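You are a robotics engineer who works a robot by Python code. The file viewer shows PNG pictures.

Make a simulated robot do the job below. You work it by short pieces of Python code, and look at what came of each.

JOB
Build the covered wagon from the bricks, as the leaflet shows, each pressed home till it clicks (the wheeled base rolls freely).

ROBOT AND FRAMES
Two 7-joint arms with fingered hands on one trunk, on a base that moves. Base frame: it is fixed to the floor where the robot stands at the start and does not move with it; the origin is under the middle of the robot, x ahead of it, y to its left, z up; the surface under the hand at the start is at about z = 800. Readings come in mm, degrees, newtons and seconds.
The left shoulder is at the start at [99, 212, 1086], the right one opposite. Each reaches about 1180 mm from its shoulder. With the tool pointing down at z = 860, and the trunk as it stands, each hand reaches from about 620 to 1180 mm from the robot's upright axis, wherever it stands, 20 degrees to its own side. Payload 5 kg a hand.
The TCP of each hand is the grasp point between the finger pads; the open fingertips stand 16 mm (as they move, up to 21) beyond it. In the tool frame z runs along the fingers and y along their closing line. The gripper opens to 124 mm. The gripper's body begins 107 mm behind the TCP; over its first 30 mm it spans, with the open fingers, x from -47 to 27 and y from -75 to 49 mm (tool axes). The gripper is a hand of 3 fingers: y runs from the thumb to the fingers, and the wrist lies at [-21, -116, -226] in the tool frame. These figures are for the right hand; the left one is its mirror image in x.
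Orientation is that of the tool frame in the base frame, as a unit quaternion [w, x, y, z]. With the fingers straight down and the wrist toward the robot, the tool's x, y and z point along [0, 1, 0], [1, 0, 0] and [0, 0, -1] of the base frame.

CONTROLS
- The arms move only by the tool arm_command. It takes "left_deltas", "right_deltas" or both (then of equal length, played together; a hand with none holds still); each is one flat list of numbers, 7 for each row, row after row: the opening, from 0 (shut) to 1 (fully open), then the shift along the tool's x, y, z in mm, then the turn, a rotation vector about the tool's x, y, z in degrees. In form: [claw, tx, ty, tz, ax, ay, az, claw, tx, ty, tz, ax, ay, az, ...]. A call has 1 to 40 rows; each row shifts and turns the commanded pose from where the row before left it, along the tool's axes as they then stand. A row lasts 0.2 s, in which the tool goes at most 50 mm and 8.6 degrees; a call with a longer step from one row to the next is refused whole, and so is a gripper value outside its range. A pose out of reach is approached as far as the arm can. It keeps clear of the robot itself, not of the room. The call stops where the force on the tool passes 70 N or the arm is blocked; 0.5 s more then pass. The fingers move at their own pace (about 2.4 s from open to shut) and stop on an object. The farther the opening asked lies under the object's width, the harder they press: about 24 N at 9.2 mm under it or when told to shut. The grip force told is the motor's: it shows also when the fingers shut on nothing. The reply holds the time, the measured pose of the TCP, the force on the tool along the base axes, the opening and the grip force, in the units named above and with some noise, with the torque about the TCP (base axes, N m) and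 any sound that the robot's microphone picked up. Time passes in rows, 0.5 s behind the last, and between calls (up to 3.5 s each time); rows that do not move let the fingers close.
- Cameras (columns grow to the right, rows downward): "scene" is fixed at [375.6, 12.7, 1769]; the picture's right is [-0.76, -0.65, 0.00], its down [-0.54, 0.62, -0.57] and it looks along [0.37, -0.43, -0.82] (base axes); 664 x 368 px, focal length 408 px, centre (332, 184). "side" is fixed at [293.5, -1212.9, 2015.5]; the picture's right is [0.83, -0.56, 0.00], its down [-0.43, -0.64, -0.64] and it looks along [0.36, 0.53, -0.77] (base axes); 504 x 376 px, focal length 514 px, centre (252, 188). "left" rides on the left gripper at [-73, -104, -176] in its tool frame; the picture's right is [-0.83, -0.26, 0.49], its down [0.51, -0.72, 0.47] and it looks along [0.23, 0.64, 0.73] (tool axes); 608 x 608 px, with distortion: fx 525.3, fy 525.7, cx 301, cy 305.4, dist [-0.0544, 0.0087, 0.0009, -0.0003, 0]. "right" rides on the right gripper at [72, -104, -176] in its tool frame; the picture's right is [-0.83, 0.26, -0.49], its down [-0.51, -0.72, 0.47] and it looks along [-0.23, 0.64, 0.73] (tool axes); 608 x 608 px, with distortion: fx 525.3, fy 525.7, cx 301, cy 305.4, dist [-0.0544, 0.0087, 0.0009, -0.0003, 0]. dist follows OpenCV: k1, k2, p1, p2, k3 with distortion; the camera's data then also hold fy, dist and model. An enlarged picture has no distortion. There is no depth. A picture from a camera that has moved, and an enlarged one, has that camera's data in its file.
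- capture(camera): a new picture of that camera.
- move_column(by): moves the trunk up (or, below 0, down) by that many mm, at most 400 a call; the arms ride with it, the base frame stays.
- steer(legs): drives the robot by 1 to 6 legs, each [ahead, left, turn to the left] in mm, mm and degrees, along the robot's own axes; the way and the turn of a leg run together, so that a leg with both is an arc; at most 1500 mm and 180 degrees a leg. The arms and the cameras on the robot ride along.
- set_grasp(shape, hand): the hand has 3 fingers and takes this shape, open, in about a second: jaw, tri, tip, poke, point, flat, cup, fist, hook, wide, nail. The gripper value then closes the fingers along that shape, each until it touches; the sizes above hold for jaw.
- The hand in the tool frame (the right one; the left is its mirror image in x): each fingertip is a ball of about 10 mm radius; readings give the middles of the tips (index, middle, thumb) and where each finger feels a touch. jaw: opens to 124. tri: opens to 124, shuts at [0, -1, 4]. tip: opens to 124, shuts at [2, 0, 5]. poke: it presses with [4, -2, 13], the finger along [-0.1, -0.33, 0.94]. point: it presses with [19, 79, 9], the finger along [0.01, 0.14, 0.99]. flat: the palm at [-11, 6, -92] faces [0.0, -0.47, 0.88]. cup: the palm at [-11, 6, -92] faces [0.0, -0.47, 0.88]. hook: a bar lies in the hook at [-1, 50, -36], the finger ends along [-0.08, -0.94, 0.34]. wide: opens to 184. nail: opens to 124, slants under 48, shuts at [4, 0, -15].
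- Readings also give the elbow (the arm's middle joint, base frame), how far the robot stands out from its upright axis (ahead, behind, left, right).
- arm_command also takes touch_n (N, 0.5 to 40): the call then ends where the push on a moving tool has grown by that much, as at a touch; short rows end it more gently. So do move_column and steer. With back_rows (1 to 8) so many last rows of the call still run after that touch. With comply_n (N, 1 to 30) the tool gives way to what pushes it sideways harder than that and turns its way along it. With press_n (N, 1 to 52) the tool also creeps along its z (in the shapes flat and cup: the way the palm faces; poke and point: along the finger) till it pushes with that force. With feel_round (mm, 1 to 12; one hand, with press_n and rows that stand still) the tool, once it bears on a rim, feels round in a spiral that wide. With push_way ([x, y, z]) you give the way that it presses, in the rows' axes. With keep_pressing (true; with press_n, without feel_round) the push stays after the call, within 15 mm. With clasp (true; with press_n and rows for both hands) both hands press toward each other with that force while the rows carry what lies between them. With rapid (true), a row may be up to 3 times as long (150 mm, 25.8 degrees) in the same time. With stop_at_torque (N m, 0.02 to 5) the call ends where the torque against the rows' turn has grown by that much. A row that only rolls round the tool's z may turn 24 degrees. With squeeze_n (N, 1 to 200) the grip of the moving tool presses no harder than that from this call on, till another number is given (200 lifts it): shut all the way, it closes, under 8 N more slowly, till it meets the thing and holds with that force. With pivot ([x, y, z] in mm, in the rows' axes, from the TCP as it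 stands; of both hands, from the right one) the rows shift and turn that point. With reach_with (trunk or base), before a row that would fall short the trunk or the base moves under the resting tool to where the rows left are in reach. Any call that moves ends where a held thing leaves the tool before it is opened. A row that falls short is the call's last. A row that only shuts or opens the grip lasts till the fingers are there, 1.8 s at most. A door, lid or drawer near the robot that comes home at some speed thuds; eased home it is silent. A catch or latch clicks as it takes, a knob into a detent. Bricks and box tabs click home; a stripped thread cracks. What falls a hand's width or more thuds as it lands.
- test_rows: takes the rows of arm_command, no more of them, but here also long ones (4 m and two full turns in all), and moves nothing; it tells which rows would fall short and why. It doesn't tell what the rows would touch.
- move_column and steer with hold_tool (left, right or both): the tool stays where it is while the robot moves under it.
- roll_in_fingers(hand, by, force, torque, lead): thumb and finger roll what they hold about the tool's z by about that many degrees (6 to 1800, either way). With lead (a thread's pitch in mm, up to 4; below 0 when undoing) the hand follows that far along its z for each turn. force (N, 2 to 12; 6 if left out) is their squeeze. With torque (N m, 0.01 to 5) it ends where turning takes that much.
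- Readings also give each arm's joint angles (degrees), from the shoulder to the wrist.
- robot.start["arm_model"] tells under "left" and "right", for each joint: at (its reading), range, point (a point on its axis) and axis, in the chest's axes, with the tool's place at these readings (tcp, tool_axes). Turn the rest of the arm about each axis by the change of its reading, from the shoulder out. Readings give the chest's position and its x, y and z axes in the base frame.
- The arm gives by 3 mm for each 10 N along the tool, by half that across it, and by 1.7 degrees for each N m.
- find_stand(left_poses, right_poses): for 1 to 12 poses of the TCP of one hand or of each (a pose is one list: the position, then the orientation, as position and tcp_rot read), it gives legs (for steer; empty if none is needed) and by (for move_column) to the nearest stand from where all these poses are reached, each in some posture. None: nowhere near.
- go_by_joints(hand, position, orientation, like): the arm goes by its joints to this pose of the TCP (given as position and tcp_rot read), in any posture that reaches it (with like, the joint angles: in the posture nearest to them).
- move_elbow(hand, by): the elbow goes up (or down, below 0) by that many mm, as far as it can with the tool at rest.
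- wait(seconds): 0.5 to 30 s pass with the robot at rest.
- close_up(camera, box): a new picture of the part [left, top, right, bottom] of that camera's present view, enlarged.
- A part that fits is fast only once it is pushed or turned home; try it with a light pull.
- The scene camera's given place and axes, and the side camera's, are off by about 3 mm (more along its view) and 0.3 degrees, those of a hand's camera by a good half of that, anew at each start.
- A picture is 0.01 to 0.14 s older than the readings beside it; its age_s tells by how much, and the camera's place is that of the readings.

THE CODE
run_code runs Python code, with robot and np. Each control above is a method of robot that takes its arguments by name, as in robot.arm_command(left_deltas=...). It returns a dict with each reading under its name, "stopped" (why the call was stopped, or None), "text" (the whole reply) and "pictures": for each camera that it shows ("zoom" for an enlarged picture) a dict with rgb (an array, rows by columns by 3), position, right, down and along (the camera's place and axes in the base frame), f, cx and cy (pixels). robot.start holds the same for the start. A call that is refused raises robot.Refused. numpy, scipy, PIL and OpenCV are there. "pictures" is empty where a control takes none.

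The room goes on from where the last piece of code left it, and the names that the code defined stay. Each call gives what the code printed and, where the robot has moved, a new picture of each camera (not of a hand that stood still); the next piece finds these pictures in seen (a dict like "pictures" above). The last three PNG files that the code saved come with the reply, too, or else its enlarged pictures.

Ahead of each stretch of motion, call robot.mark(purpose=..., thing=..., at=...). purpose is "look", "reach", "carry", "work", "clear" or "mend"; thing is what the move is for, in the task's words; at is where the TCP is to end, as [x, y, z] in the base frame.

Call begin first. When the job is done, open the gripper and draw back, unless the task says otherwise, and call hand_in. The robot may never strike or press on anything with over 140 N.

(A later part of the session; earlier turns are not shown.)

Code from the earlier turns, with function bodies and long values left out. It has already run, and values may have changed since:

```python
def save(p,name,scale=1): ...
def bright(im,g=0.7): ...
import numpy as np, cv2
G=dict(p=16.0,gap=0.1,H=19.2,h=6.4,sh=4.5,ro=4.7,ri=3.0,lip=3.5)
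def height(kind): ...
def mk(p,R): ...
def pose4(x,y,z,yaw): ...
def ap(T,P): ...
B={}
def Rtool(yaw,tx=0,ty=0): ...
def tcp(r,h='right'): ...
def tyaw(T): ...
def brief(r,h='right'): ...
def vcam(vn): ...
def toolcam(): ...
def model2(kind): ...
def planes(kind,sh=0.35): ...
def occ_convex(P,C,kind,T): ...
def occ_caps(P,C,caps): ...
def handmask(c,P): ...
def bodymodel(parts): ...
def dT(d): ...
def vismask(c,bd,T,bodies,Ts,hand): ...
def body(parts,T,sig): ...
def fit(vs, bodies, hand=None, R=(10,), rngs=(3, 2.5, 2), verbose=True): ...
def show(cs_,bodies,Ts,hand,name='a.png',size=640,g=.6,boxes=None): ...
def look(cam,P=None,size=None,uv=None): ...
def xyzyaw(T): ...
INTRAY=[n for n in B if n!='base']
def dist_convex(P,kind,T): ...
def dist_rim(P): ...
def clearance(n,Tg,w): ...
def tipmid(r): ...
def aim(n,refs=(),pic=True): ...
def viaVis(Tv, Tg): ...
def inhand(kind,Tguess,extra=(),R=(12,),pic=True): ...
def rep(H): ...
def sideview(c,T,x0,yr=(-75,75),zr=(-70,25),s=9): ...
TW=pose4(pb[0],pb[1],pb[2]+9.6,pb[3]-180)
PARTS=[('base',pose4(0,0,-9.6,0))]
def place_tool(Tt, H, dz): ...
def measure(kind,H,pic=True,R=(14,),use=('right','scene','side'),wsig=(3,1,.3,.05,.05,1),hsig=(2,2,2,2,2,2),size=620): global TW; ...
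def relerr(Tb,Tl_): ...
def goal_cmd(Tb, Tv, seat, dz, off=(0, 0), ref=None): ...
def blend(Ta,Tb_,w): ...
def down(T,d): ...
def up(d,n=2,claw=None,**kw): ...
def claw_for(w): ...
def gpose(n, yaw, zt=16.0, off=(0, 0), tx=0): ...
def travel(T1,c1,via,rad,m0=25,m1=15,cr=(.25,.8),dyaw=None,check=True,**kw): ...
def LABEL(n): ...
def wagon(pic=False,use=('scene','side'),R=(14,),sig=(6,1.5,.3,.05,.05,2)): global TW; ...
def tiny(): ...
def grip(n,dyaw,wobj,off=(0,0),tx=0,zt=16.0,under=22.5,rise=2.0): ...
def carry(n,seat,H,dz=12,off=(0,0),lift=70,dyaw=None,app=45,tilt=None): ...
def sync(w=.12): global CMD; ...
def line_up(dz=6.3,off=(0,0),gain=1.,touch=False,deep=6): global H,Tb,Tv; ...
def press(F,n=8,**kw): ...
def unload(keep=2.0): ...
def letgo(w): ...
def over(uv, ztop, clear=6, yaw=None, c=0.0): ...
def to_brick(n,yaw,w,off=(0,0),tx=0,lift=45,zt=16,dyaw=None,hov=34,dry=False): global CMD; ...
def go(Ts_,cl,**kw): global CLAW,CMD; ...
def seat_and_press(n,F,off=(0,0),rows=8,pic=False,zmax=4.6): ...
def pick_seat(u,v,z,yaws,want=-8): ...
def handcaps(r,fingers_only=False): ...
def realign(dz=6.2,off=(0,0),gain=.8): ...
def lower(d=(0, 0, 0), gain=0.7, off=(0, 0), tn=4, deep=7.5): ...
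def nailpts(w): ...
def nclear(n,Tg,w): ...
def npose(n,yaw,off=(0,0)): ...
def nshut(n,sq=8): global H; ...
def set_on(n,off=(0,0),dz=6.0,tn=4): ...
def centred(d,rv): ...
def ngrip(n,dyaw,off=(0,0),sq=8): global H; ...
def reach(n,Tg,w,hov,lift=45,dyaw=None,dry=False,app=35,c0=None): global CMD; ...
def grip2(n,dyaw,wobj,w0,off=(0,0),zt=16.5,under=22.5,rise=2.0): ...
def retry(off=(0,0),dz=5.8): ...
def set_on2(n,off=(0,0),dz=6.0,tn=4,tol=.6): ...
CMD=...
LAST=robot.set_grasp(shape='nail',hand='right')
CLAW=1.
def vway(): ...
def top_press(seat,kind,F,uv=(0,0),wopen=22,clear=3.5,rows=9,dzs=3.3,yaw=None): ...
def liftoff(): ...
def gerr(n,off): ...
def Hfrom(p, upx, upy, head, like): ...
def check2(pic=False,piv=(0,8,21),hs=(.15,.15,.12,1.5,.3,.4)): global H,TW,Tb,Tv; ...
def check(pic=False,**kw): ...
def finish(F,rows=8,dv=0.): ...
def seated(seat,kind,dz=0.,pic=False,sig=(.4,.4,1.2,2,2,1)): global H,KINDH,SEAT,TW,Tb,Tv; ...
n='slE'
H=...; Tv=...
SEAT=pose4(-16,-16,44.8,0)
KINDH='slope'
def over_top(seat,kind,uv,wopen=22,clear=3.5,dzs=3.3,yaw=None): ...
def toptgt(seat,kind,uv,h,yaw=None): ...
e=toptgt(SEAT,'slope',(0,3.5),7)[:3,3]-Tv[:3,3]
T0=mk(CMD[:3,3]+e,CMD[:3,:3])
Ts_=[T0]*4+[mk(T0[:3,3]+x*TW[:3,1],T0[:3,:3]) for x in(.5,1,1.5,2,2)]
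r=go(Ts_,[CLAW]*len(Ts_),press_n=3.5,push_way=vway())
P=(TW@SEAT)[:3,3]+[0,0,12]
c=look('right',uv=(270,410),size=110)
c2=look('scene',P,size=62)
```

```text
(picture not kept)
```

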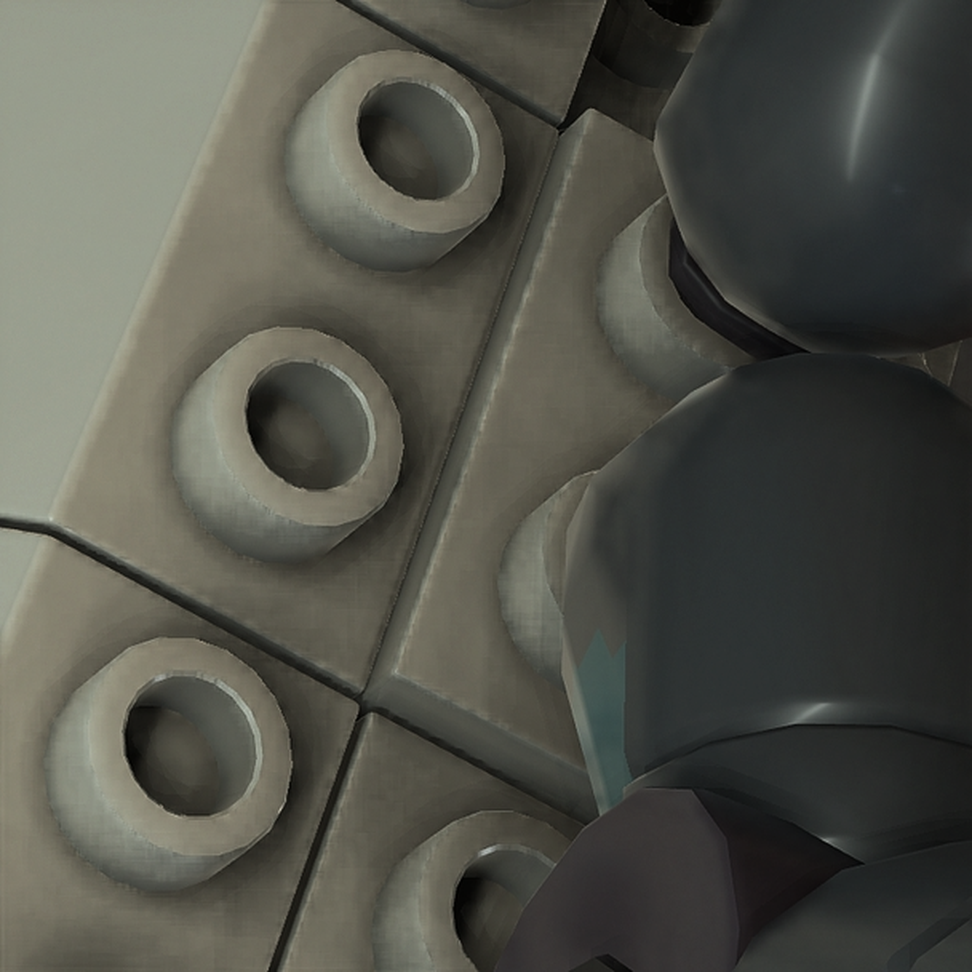

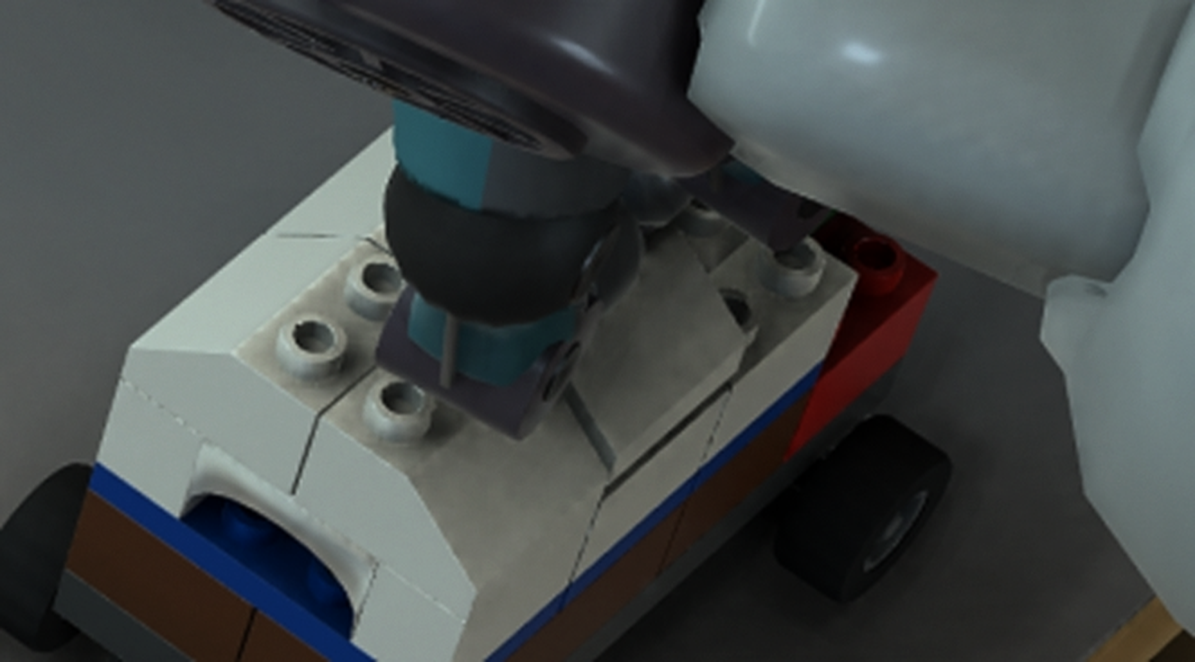

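```python
ok=finish(31,8,-2.2)
```

```text
t 428.6 p [ 608.8 -771.   891.2] yaw -95.2 tilt [-3.4  1. ] F [-0.6, 0.6, 30.5] w 7.2 gf 3.0 tips [6.7, 9.8, -17.2] [3.1, -9.6, -19.5] q [147, 87, -110, 98, 52, -100, 102] el [157, -690, 1096] stopped: None
    {'right_mean force': [0.0, -0.08, 28.7], 'right_touch': [[10.2, 11.3, -8.1], None, [5.5, -9.2, -9.0]], 'heard': 'click'}
CLICK
  fit: right/0 91% of 23 | right/1 76% of 1875 | scene/0 53% of 63 | scene/1 75% of 1313 | side/0 34% of 44 | side/1 78% of 1824
  wagon [ 621.41 -789.99  832.12  -95.58]
  brick from its seat (u,v,z) [-0.12 -0.05  0.13] turn about u,v,z [ 0.03 -0.91  0.25]
  in hand: bottom centre [-0.6   0.18 14.38] up [0.81 2.52] x-axis heading 90.31
at 429 s; pictures: scene, right, side, a.png
```

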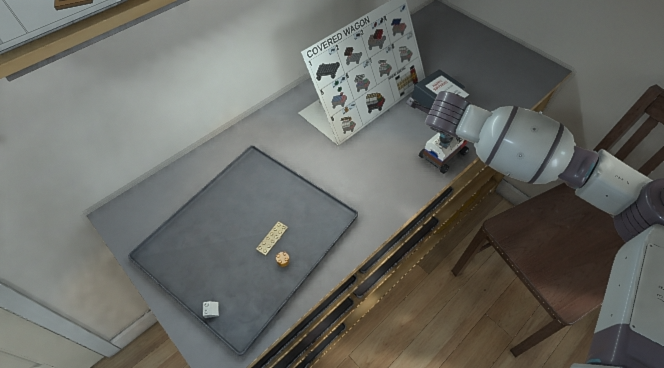

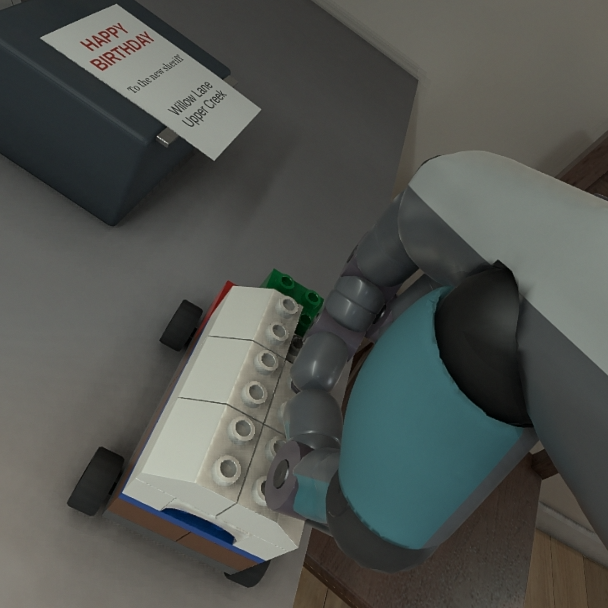

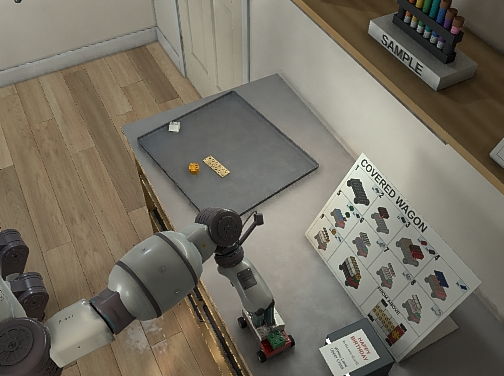

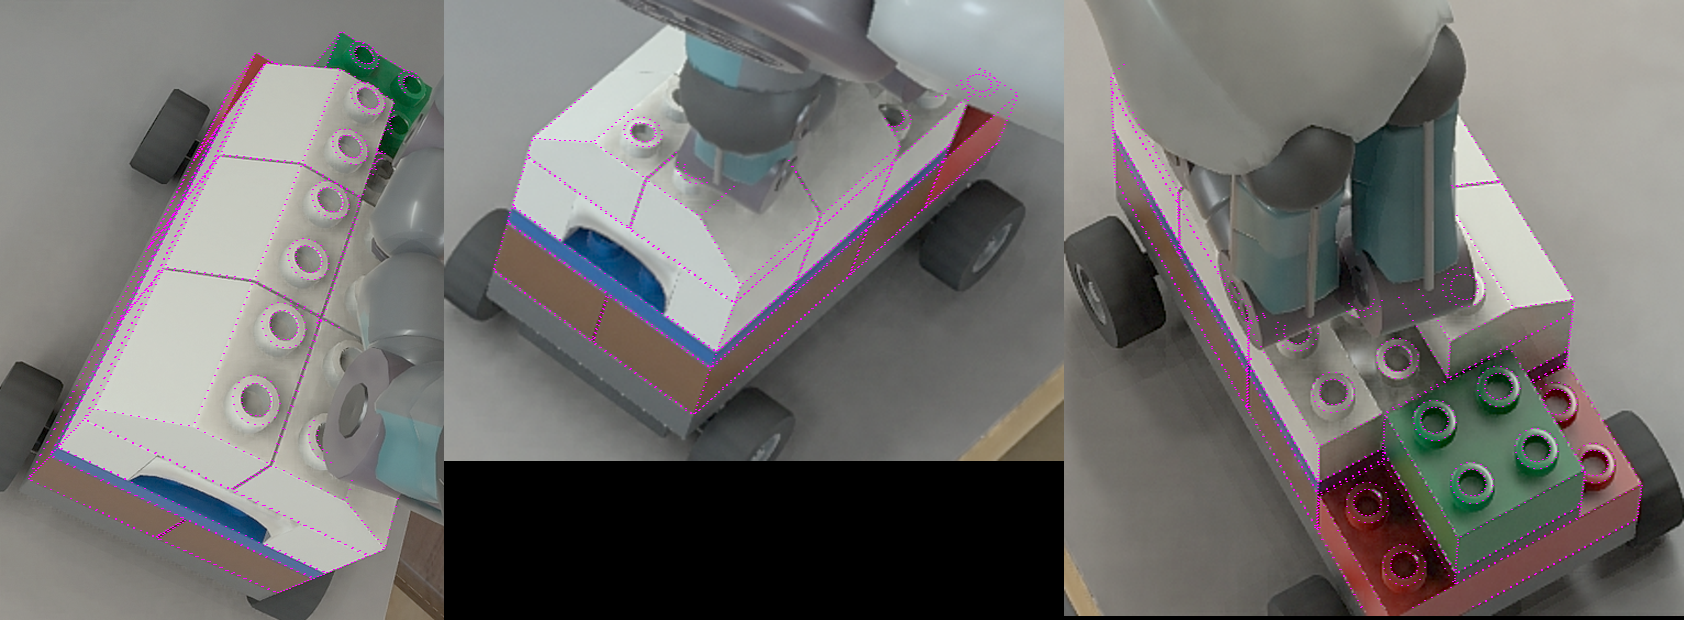

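```python
PARTS.append((KINDH,SEAT))
liftoff()
NT=-1.; NMID=np.array([3.7,.3,-4.4])
n='slD'; Tg=npose(n,B[n][1][3],(0,8))
r=reach(n,Tg,22,14,app=45,lift=35)
if r is not None:
    sync(.3); wagon(); print(r['right_fingertips'])
    ok=ngrip(n,0,(0,8),sq=10); print(ok)
    if ok: H,Ts,Tv=inhand('slope',tcp(LAST)@H,pic=True); rep(H)
```

```text
t 429.6 p [ 606.3 -773.   903. ] yaw -94.9 tilt [-3.  0.] F [0.6, -0.8, 0.3] w 7.2 gf 0.2 tips [5.1, 14.3, -13.9] [3.2, -13.8, -17.3] q [147, 87, -108, 97, 52, -102, 100] el [157, -687, 1097] stopped: None
  way error [ 0.4 -2.1 -1.8]
t 434.6 p [786.7 -26.9 832. ] yaw -41.8 tilt [-1.2  0.1] F [-1.0, 0.4, -0.3] w 21.3 gf 0.0 tips [5.8, 21.2, -14.0] [1.9, -22.0, -17.2] q [134, 24, -104, 102, 62, -97, 120] el [546, -373, 1145] stopped: None
  fit: scene/0 79% of 2454 | side/0 84% of 2754
  wagon [ 621.01 -793.05  832.09  -95.58] moved [-0.4  -3.06 -0.03  0.  ]
[[5.8, 21.2, -14.0], [-13.1, -3.5, -56.9], [1.9, -22.0, -17.2]]
  fit: right/0 77% of 160
  brick moved [-0.15 -0.04  0.   -0.09] tool vis-cmd [-0.05  0.53 -0.23] 0.12
t 437.4 p [788.  -23.5 818.5] yaw -41.8 tilt [-1.2  0.1] F [-0.4, 0.3, 0.0] w 22.0 gf 0.0 tips [5.8, 21.2, -14.0] [2.5, -21.6, -16.8] q [133, 24, -104, 102, 61, -97, 120] el [549, -372, 1135] stopped: stopped in row 10 (right hand): the force on the tool changed by as much as was asked; the commanded pose now lies on the row's line, as far along as the tool got
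    {'right_touch': [None, None, [-2.2, -13.7, -6.6]], 'stopped in row 10 (right hand)': "the force on the tool changed by as much as was asked; the commanded pose now lies on the row's line, as far along as the tool got"}
  fit: right/0 86% of 124
  brick moved [-1.05  0.62 -0.    0.82] tool vis-cmd [-0.49 -0.81 -0.38] 0.26
  grip point off by [-1.52 -1.86 -1.69]
NOT SHUT
False
at 437 s; pictures: scene, right, side, 1420_zoom.png, 1422_zoom.png, 1425_zoom.png
```

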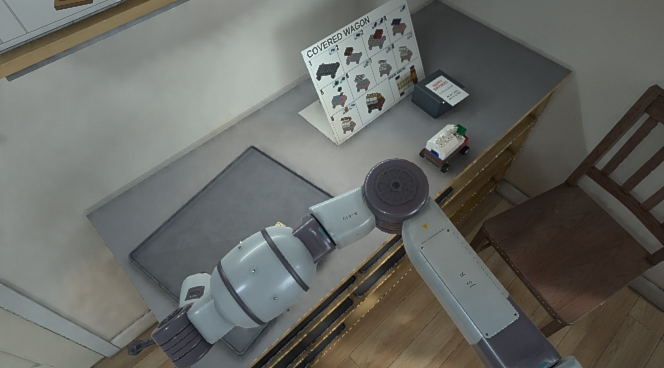

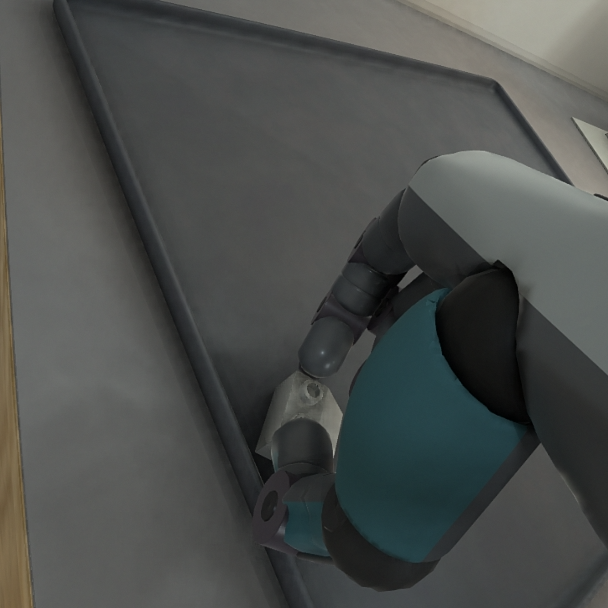

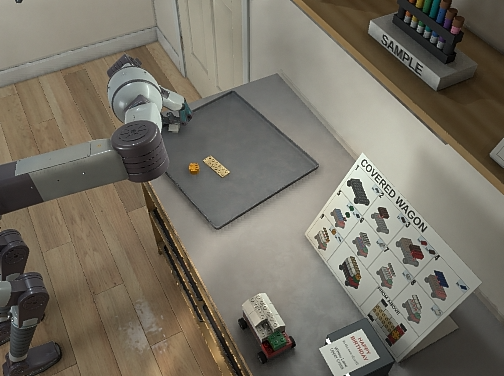

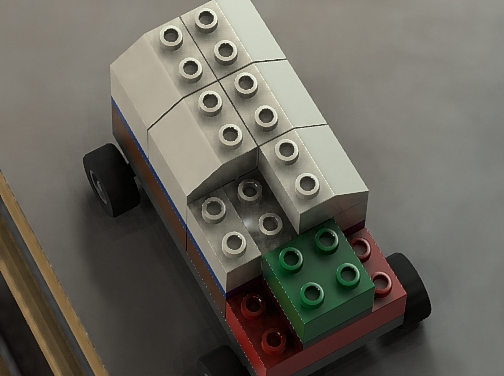

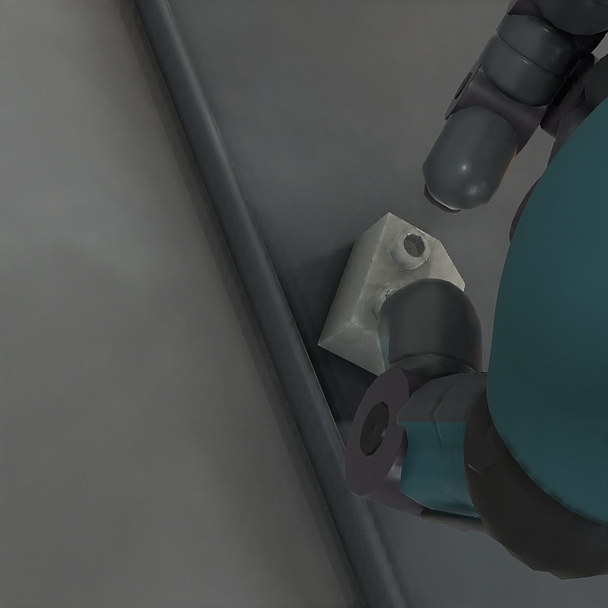

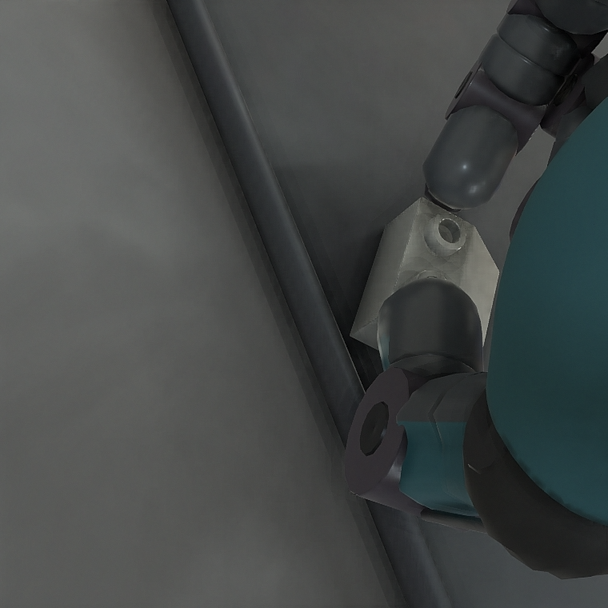

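```python
e=gerr(n,(0,8)); eb=CMD[:3,:3]@(e*[.8,.8,1]); T0=CMD.copy(); T1=mk(T0[:3,3]+eb,T0[:3,:3])
robot.mark(purpose='mend',thing=LABEL(n),at=[float(v) for v in T1[:3,3].round()])
r=go([down(T0,-eb[2]-1.5),down(T1,-1.5),down(T1,-.3)],[CLAW]*3); brief(r)
e=gerr(n,(0,8)); ok=False
if abs(e[0])<1.5 and -.9<e[1]<1.5 and -.9<e[2]<1.3:
    robot.mark(purpose='reach',thing=LABEL(n),at=[float(v) for v in T1[:3,3].round()])
    ok=nshut(n,10); print(ok)
    if ok: H,Ts,Tv=inhand('slope',tcp(LAST)@H,pic=True); rep(H)
```

```text
fit: right/0 88% of 125
  brick moved [-0.54  0.38 -0.    0.02] tool vis-cmd [-0.97 -0.58 -0.6 ] 0.25
  grip point off by [-1.45 -2.01 -1.92]
t 438.4 p [784.1 -24.5 820.7] yaw -41.8 tilt [-1.3  0.1] F [-0.7, -0.1, -0.5] w 22.3 gf 0.1 tips [5.8, 21.2, -14.0] [2.9, -22.7, -15.9] q [133, 24, -104, 102, 61, -97, 120] el [547, -374, 1135] stopped: None
  fit: right/0 80% of 161
  brick moved [0.33 0.26 0.   0.07] tool vis-cmd [ 0.19  0.6  -0.16] 0.28
  grip point off by [0.66 0.16 0.78]
t 440.2 p [784.1 -24.3 820.6] yaw -41.8 tilt [-1.2  0.2] F [0.6, 0.2, 2.0] w 16.8 gf 10.2 tips [5.0, 18.3, -14.2] [3.2, -20.4, -16.3] q [133, 24, -104, 102, 61, -97, 120] el [547, -374, 1135] stopped: None
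    {'right_mean force': [0.47, 0.21, 2.56], 'right_touch': [[4.0, 11.7, -6.1], None, [2.9, -13.7, -5.5]]}
t 441.1 p [785.5 -24.6 829.9] yaw -41.8 tilt [-1.3  0.1] F [0.8, 0.4, 0.2] w 16.7 gf 10.2 tips [5.0, 18.3, -14.2] [3.2, -20.4, -16.3] q [134, 24, -103, 102, 62, -98, 120] el [548, -375, 1138] stopped: None
    {'right_touch': [[3.6, 12.0, -6.2], None, [2.8, -12.5, -5.3]]}
  fit: right/0 77% of 128
  in hand: bottom centre [-3.14 -1.47 15.38] up [-0.13  1.02] x-axis heading 88.31
True
  fit: right/0 78% of 128
  in hand: bottom centre [-3.13 -1.51 15.36] up [-0.13  1.09] x-axis heading 88.34
at 441 s; pictures: scene, right, side, none.png, a.png
```

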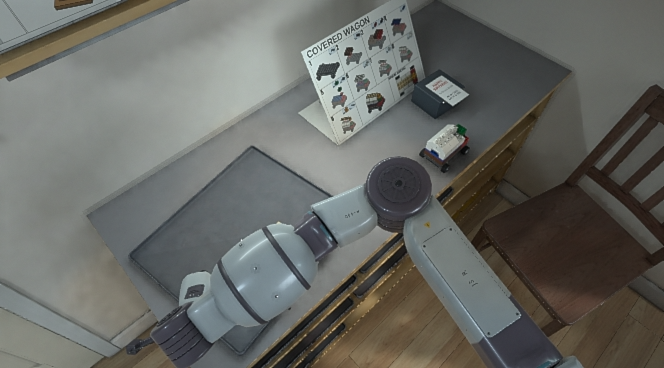

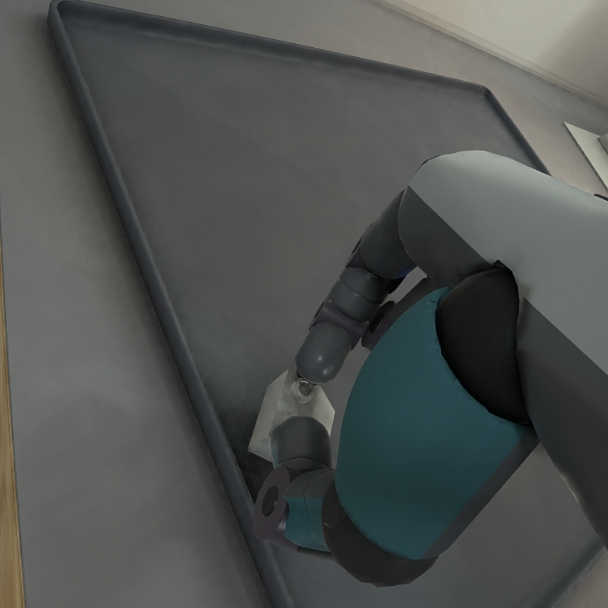

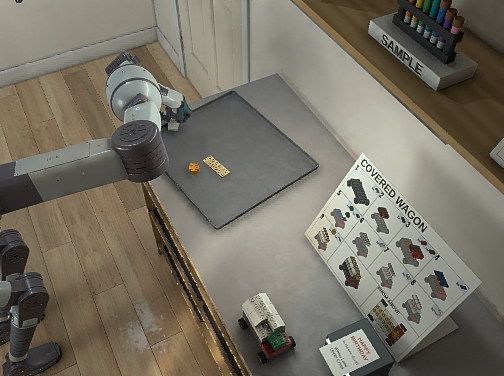

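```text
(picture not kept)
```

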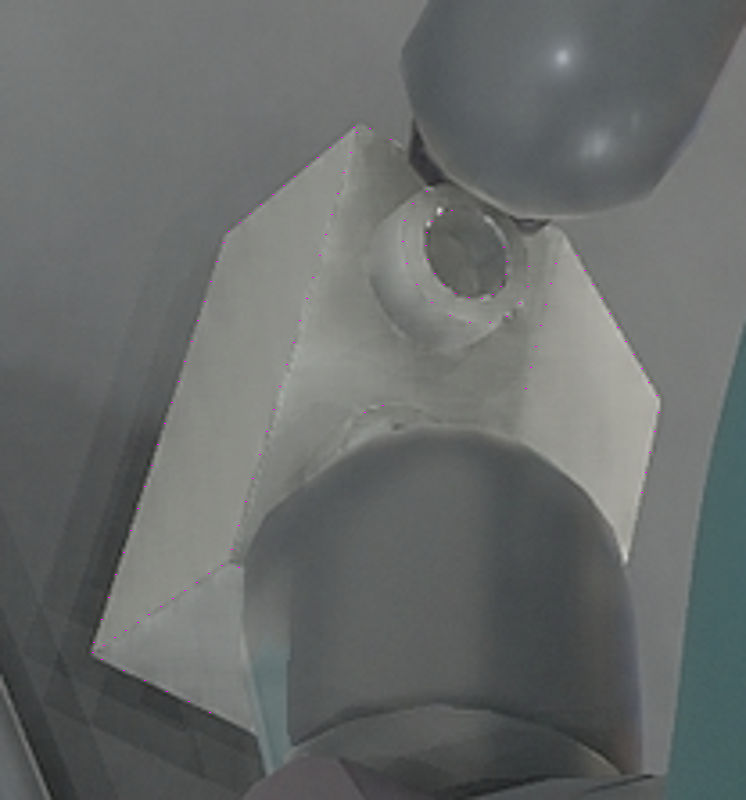

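```python
print(n, INTRAY, len(PARTS), CLAW, SEAT[:3,3]); brief(LAST); print(CMD[:3,3].round(1))
H,Ts,Tv=inhand('slope',tcp(LAST)@H,pic=True); rep(H); print((Tv[:3,3]-tcp(LAST)[:3,3]).round(2))
```

```text
slD ['round', 'tan', 'slD'] 18 0 [-16.  -16.   44.8]
t 441.1 p [785.5 -24.6 829.9] yaw -41.8 tilt [-1.3  0.1] F [0.8, 0.4, 0.2] w 16.7 gf 10.2 tips [5.0, 18.3, -14.2] [3.2, -20.4, -16.3] q [134, 24, -103, 102, 62, -98, 120] el [548, -375, 1138] stopped: None
    {'right_touch': [[3.6, 12.0, -6.2], None, [2.8, -12.5, -5.3]]}
[784.1 -24.3 831.6]
  fit: right/0 78% of 128
  in hand: bottom centre [-3.15 -1.49 15.37] up [-0.06  1.07] x-axis heading 88.35
[0.1  1.16 0.76]
at 441 s; pictures: a.png
```

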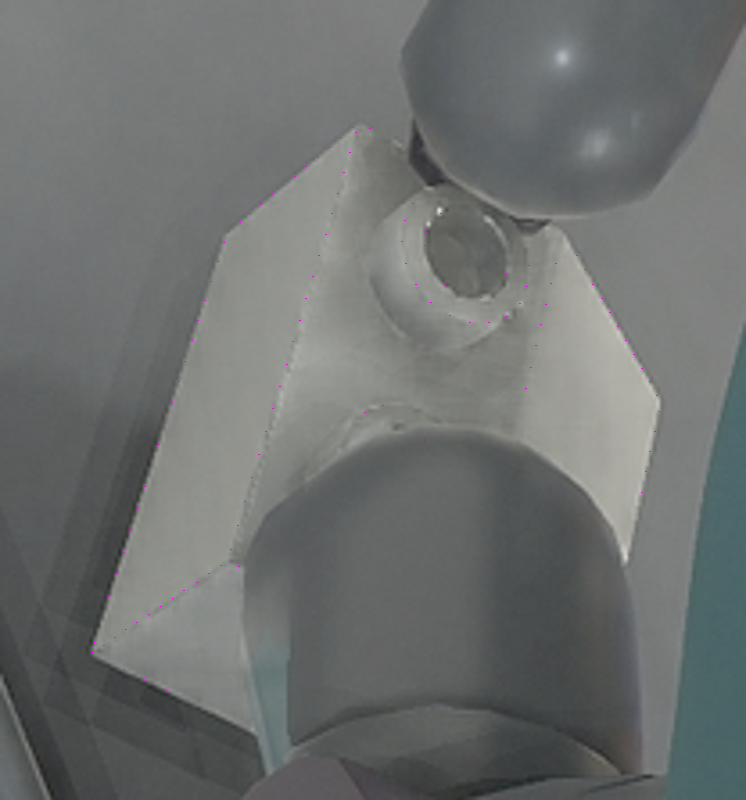

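```python
H0=H.copy(); SEAT=pose4(16,-16,44.8,0); KINDH='slope'
r=carry(n,SEAT,H,13,(3,-3.),tilt=True,lift=60)
ok=False
if r is not None and not r['stopped']:
    d,rv=check(True,hs=(.3,.2,.25,2.5,.6,.8))
```

```text
way error [-0.9 -0.3 -1.1]
t 446.5 p [ 602.3 -812.   904.2] yaw -97.3 tilt [-0.9 -0.4] F [-0.1, 0.5, -0.3] w 16.7 gf 10.2 tips [5.0, 18.3, -14.2] [3.2, -20.4, -16.3] q [142, 87, -102, 92, 53, -100, 97] el [159, -690, 1098] stopped: None
    {'right_touch': [[4.2, 12.2, -4.8], None, [3.1, -13.3, -6.0]]}
  fit: right/0 77% of 133 | right/1 77% of 1700 | scene/0 75% of 106 | scene/1 75% of 1802 | side/0 38% of 57 | side/1 76% of 1324
  wagon [ 620.99 -792.85  832.04  -95.6 ] tool vis-read [-0.96  0.66 -1.11]
  brick from its seat (u,v,z) [ 3.28 -4.52 10.81] turn about u,v,z [-0.01 -0.04  0.22]
  in hand: bottom centre [-2.71 -1.23 15.44] up [-0.45  0.95] x-axis heading 88.05
  by the known hold:  brick from its seat (u,v,z) [ 3.02 -4.95 10.88] turn about u,v,z [-0.4   0.08 -0.07]
at 447 s; pictures: scene, right, side, a.png
```

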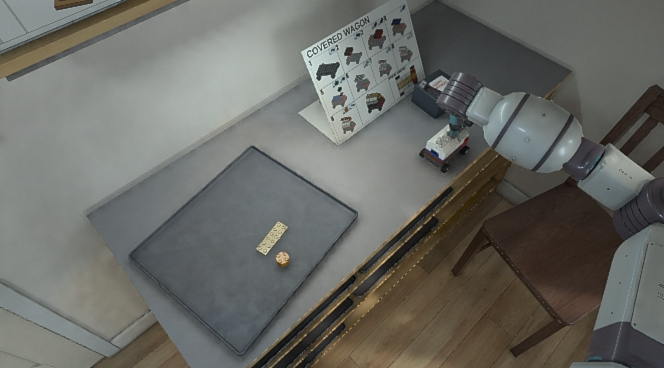

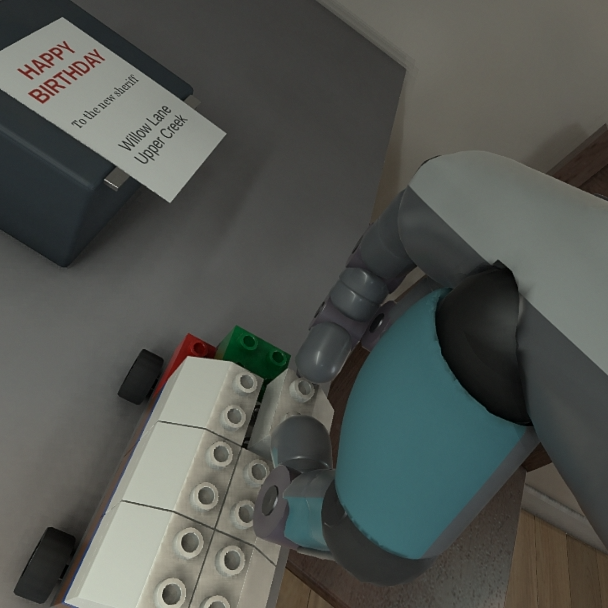

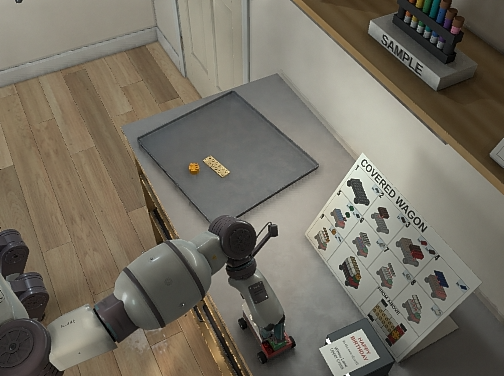

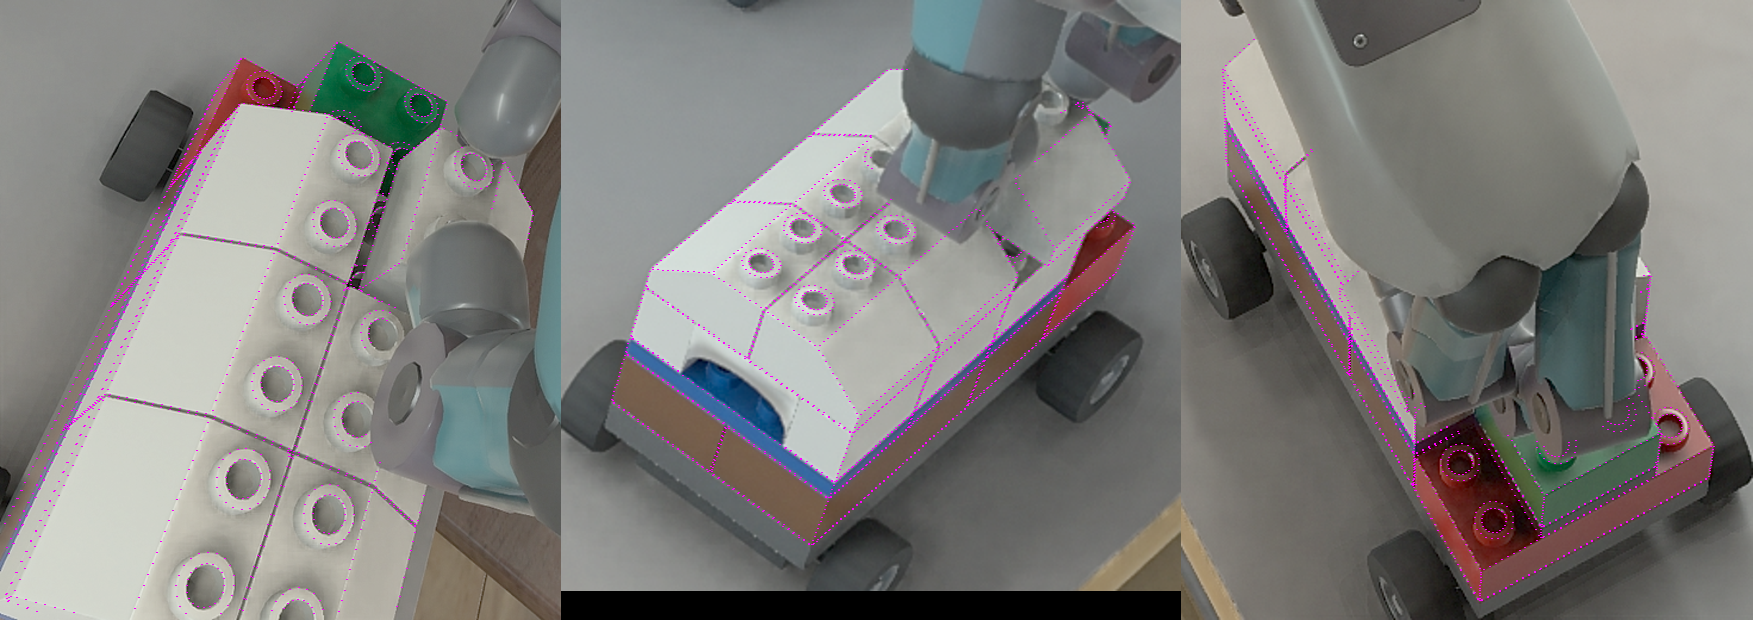

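```python
H0=blend(H0,H,.7)
d,rv=set_on2(n,(.5,-.5),tn=3); print(centred(d,rv))
ok=False
if centred(d,rv):
    over_top(SEAT,'slope',(0,4))
    d,rv=seated(SEAT,'slope',3.2,True,sig=(.2,.2,.4,.7,.7,.4))
else: check(True)
```

```text
t 447.4 p [ 607.1 -811.1  899.5] yaw -97.3 tilt [-0.8 -0.4] F [0.7, 0.4, -0.2] w 16.7 gf 10.1 tips [5.0, 18.3, -14.2] [3.2, -20.4, -16.3] q [142, 87, -102, 91, 54, -100, 97] el [159, -686, 1098] stopped: None
    {'right_touch': [[4.1, 12.2, -4.7], None, [3.0, -14.1, -5.6]]}
  fit: right/0 81% of 93 | right/1 77% of 1687 | scene/0 90% of 91 | scene/1 74% of 1807 | side/0 63% of 57 | side/1 79% of 1339
  wagon [ 621.17 -793.03  832.18  -95.6 ] tool vis-read [-0.78  2.15  0.33]
  brick from its seat (u,v,z) [ 0.29 -0.17  7.36] turn about u,v,z [-0.5   0.08  0.2 ]
  in hand: bottom centre [-2.89 -1.17 15.5 ] up [-0.01  0.98] x-axis heading 88.03
  by the known hold:  brick from its seat (u,v,z) [ 0.15 -0.11  7.44] turn about u,v,z [-0.18  0.08  0.09]
t 449.3 p [ 607.7 -807.8  895.2] yaw -97.3 tilt [-0.8 -0.4] F [1.2, -0.6, 0.5] w 16.7 gf 10.1 tips [5.0, 18.3, -14.2] [3.2, -20.4, -16.3] q [141, 87, -102, 91, 54, -100, 98] el [159, -686, 1098] stopped: stopped in row 7 (right hand): the force on the tool changed by as much as was asked; the commanded pose now lies on the row's line, as far along as the tool got
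    {'right_touch': [[4.2, 12.4, -5.9], None, [3.5, -12.5, -6.2]], 'stopped in row 7 (right hand)': "the force on the tool changed by as much as was asked; the commanded pose now lies on the row's line, as far along as the tool got"}
  fit: right/0 87% of 79 | right/1 78% of 1631 | scene/0 85% of 88 | scene/1 76% of 1731 | side/0 58% of 58 | side/1 75% of 1395
  wagon [ 621.02 -792.94  832.14  -95.58] tool vis-read [-1.3  -0.84  0.4 ]
  brick from its seat (u,v,z) [-0.04 -0.06  3.37] turn about u,v,z [-0.98  0.03  0.07]
  in hand: bottom centre [-2.97 -1.27 15.3 ] up [0.46 0.95] x-axis heading 88.19
  by the known hold:  brick from its seat (u,v,z) [-0.07  0.07  3.25] turn about u,v,z [-0.18  0.04  0.12]
True
t 450.4 p [ 607.6 -807.8  895.1] yaw -97.3 tilt [-0.8 -0.3] F [0.3, 0.7, 0.2] w 22.4 gf 0.1 tips [4.8, 21.8, -14.1] [3.2, -21.5, -16.1] q [141, 87, -102, 91, 54, -100, 98] el [159, -686, 1098] stopped: None
    {'right_mean force': [0.31, -0.24, 0.38]}
t 451.9 p [ 603.9 -809.4  903.4] yaw -97.4 tilt [-2.7 -0.2] F [-1.2, 1.2, 0.1] w 4.0 gf 0.1 tips [6.0, 10.8, -14.4] [3.2, -14.3, -16.0] q [141, 87, -102, 93, 52, -101, 98] el [158, -686, 1096] stopped: None
  fit: right/0 83% of 67 | right/1 78% of 1670 | scene/0 85% of 76 | scene/1 76% of 1855 | side/0 54% of 50 | side/1 74% of 1476
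  wagon [ 621.18 -791.95  832.13  -95.59]
  brick from its seat (u,v,z) [0.09 0.06 3.16] turn about u,v,z [-0.45  0.03 -0.02]
  in hand: bottom centre [ 0.58 -3.88 22.96] up [0.12 2.88] x-axis heading 88.25
at 452 s; pictures: scene, right, side, none.png, a.png
```

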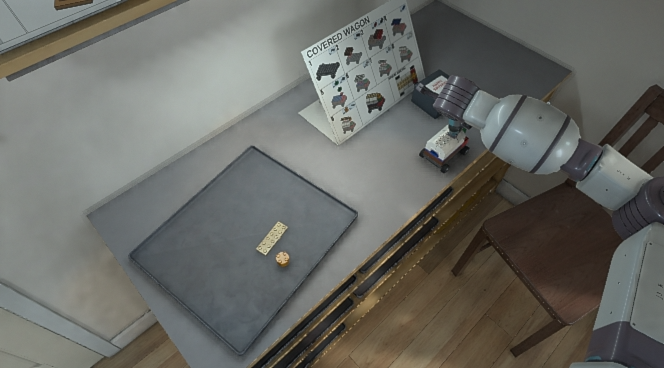

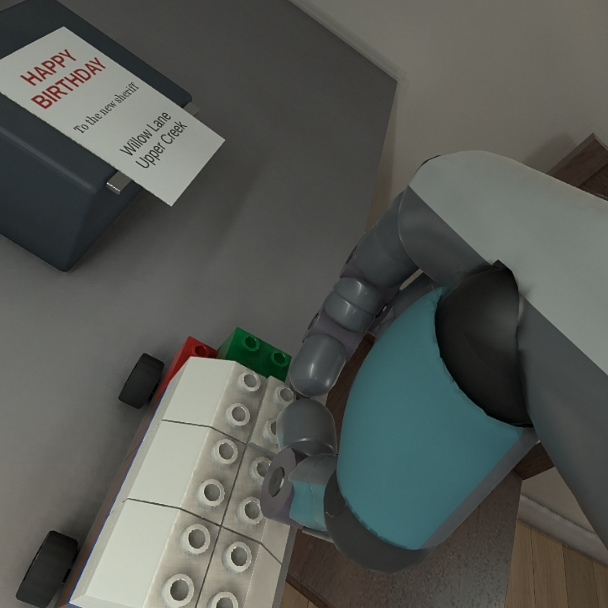

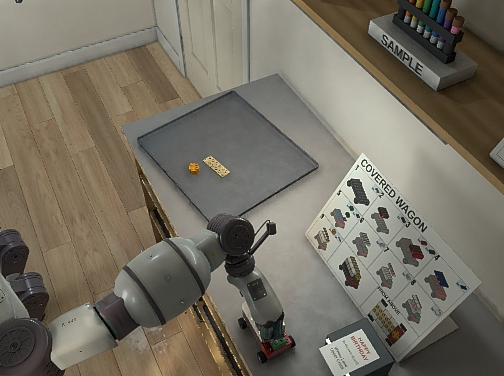

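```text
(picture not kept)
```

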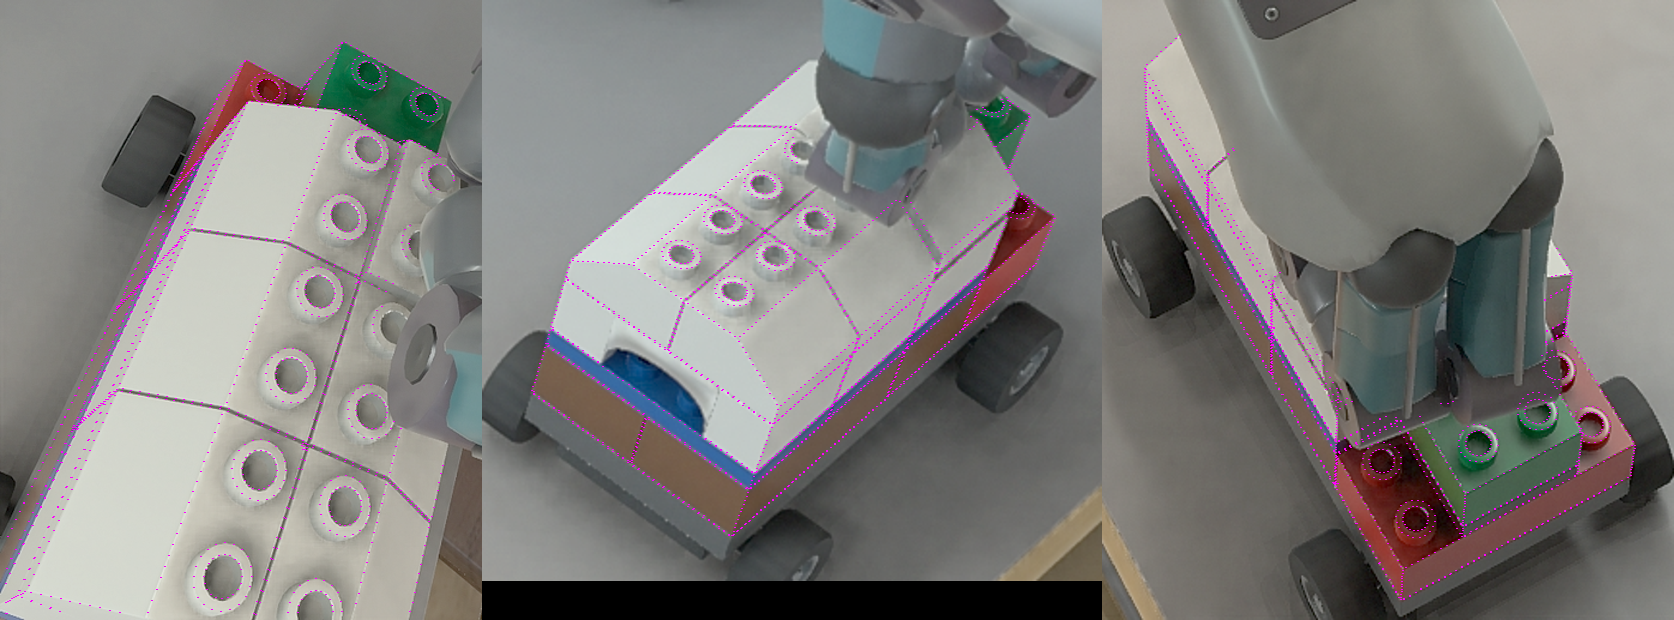

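```python
sync(0); T0=mk(CMD[:3,3]+.8*TW[:3,1]-.5*TW[:3,0],CMD[:3,:3])
robot.mark(purpose='work',thing=LABEL(n),at=[float(v) for v in (T0[:3,3]-[0,0,8]).round()])
Ts_=[T0]*4+[mk(T0[:3,3]-x*TW[:3,1],T0[:3,:3]) for x in(.3,.6,.9,1.1,1.1,1.1)]
r=go(Ts_,[CLAW]*len(Ts_),press_n=31,push_way=vway()); brief(r); ok='click' in str(r.get('heard')); print('CLICK' if ok else 'no click')
d,rv=seated(SEAT,'slope',0,True)
```

```text
t 454.0 p [ 604.9 -805.9  891.2] yaw -97.6 tilt [-3.3  0.8] F [0.2, 0.9, 30.0] w 7.6 gf 3.0 tips [6.8, 10.4, -17.0] [3.5, -11.0, -19.9] q [139, 87, -102, 93, 51, -99, 100] el [159, -691, 1096] stopped: None
    {'right_mean force': [0.12, -0.14, 30.63], 'right_touch': [[9.3, 10.7, -8.9], None, [4.6, -9.4, -8.8]], 'heard': 'click'}
CLICK
  fit: right/0 92% of 27 | right/1 78% of 1730 | scene/0 57% of 69 | scene/1 73% of 1730 | side/0 39% of 23 | side/1 76% of 1484
  wagon [ 621.11 -793.1   832.17  -95.59]
  brick from its seat (u,v,z) [-0.06 -0.1   0.02] turn about u,v,z [ 0.14 -0.82  0.02]
  in hand: bottom centre [ 0.14 -0.11 14.36] up [0.51 2.52] x-axis heading 88.18
at 454 s; pictures: scene, right, left, side, a.png
```

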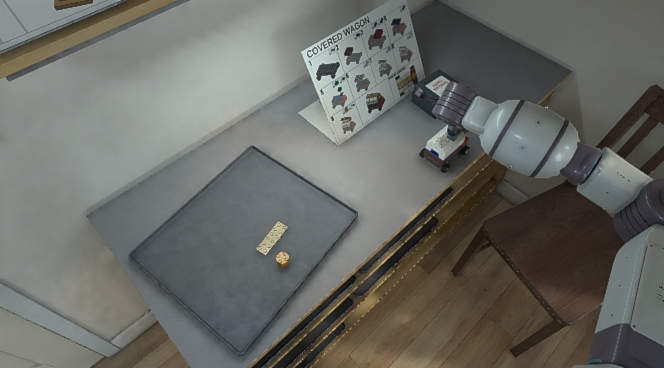

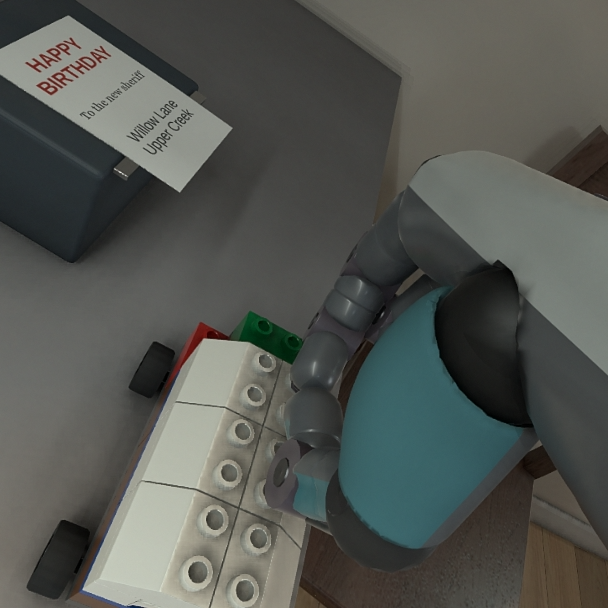

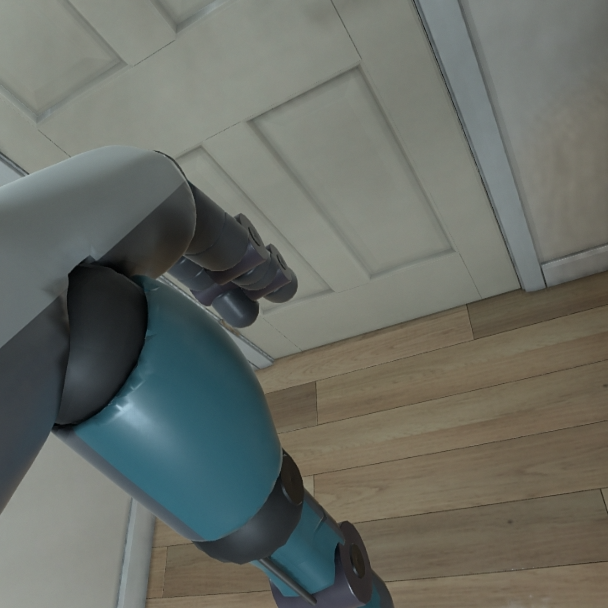

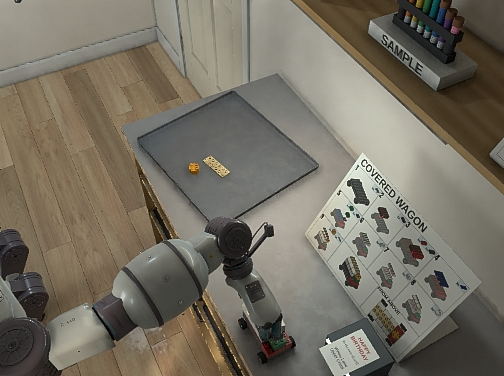

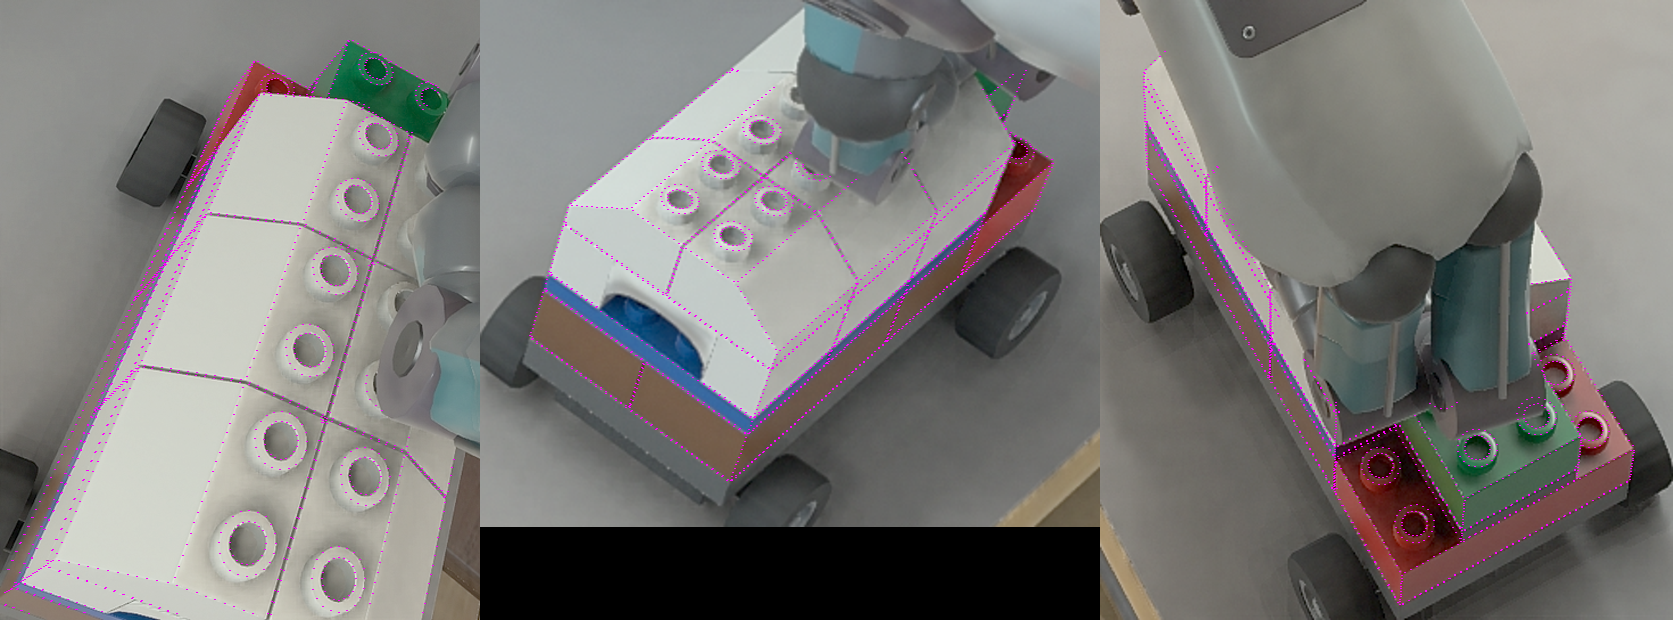

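```python
PARTS.append((KINDH,SEAT))
liftoff()
NT=-3.; NMID=np.array([3.4,-.3,-4.8])
n='round'; Tg=npose(n,B[n][1][3]+90,(0,0)); print(tyaw(Tg),nclear(n,Tg,21))
r=reach(n,Tg,20.5,13,app=45,lift=35)
if r is not None:
    sync(.3); wagon(pic=True); print(r['right_fingertips'])
    Tv=aim(n,pic=True)
```

```text
t 455.2 p [ 603.2 -808.6  901.7] yaw -97.3 tilt [-3.1 -0.3] F [0.3, 0.6, -0.8] w 7.4 gf 0.0 tips [5.3, 13.9, -13.8] [3.8, -13.9, -15.8] q [140, 87, -100, 93, 51, -101, 98] el [155, -688, 1097] stopped: None
-29.030782105181657 [('tan', 21.1), ('rim', 30.5)]
  way error [-0.3  1.   1. ]
t 459.5 p [ 743.  -230.3  833.4] yaw -28.8 tilt [-3.   0.1] F [0.6, 0.4, -0.1] w 19.8 gf 0.0 tips [4.7, 20.6, -14.5] [3.3, -21.3, -16.4] q [131, 53, -102, 120, 49, -87, 99] el [410, -574, 1114] stopped: None
  fit: scene/0 78% of 2420 | side/0 84% of 2727
  wagon [ 620.8  -795.24  832.12  -95.59] moved [-0.31 -2.14 -0.05  0.  ]
[[4.7, 20.6, -14.5], [-12.9, -4.6, -57.4], [3.3, -21.3, -16.4]]
  fit: right/0 81% of 133 | right/1 92% of 449
  brick moved [-0.16  0.16  0.   -0.1 ] tool vis-cmd [ 1.18 -0.26 -0.11] 0.04
at 459 s; pictures: scene, right, side, w.png, a.png
```

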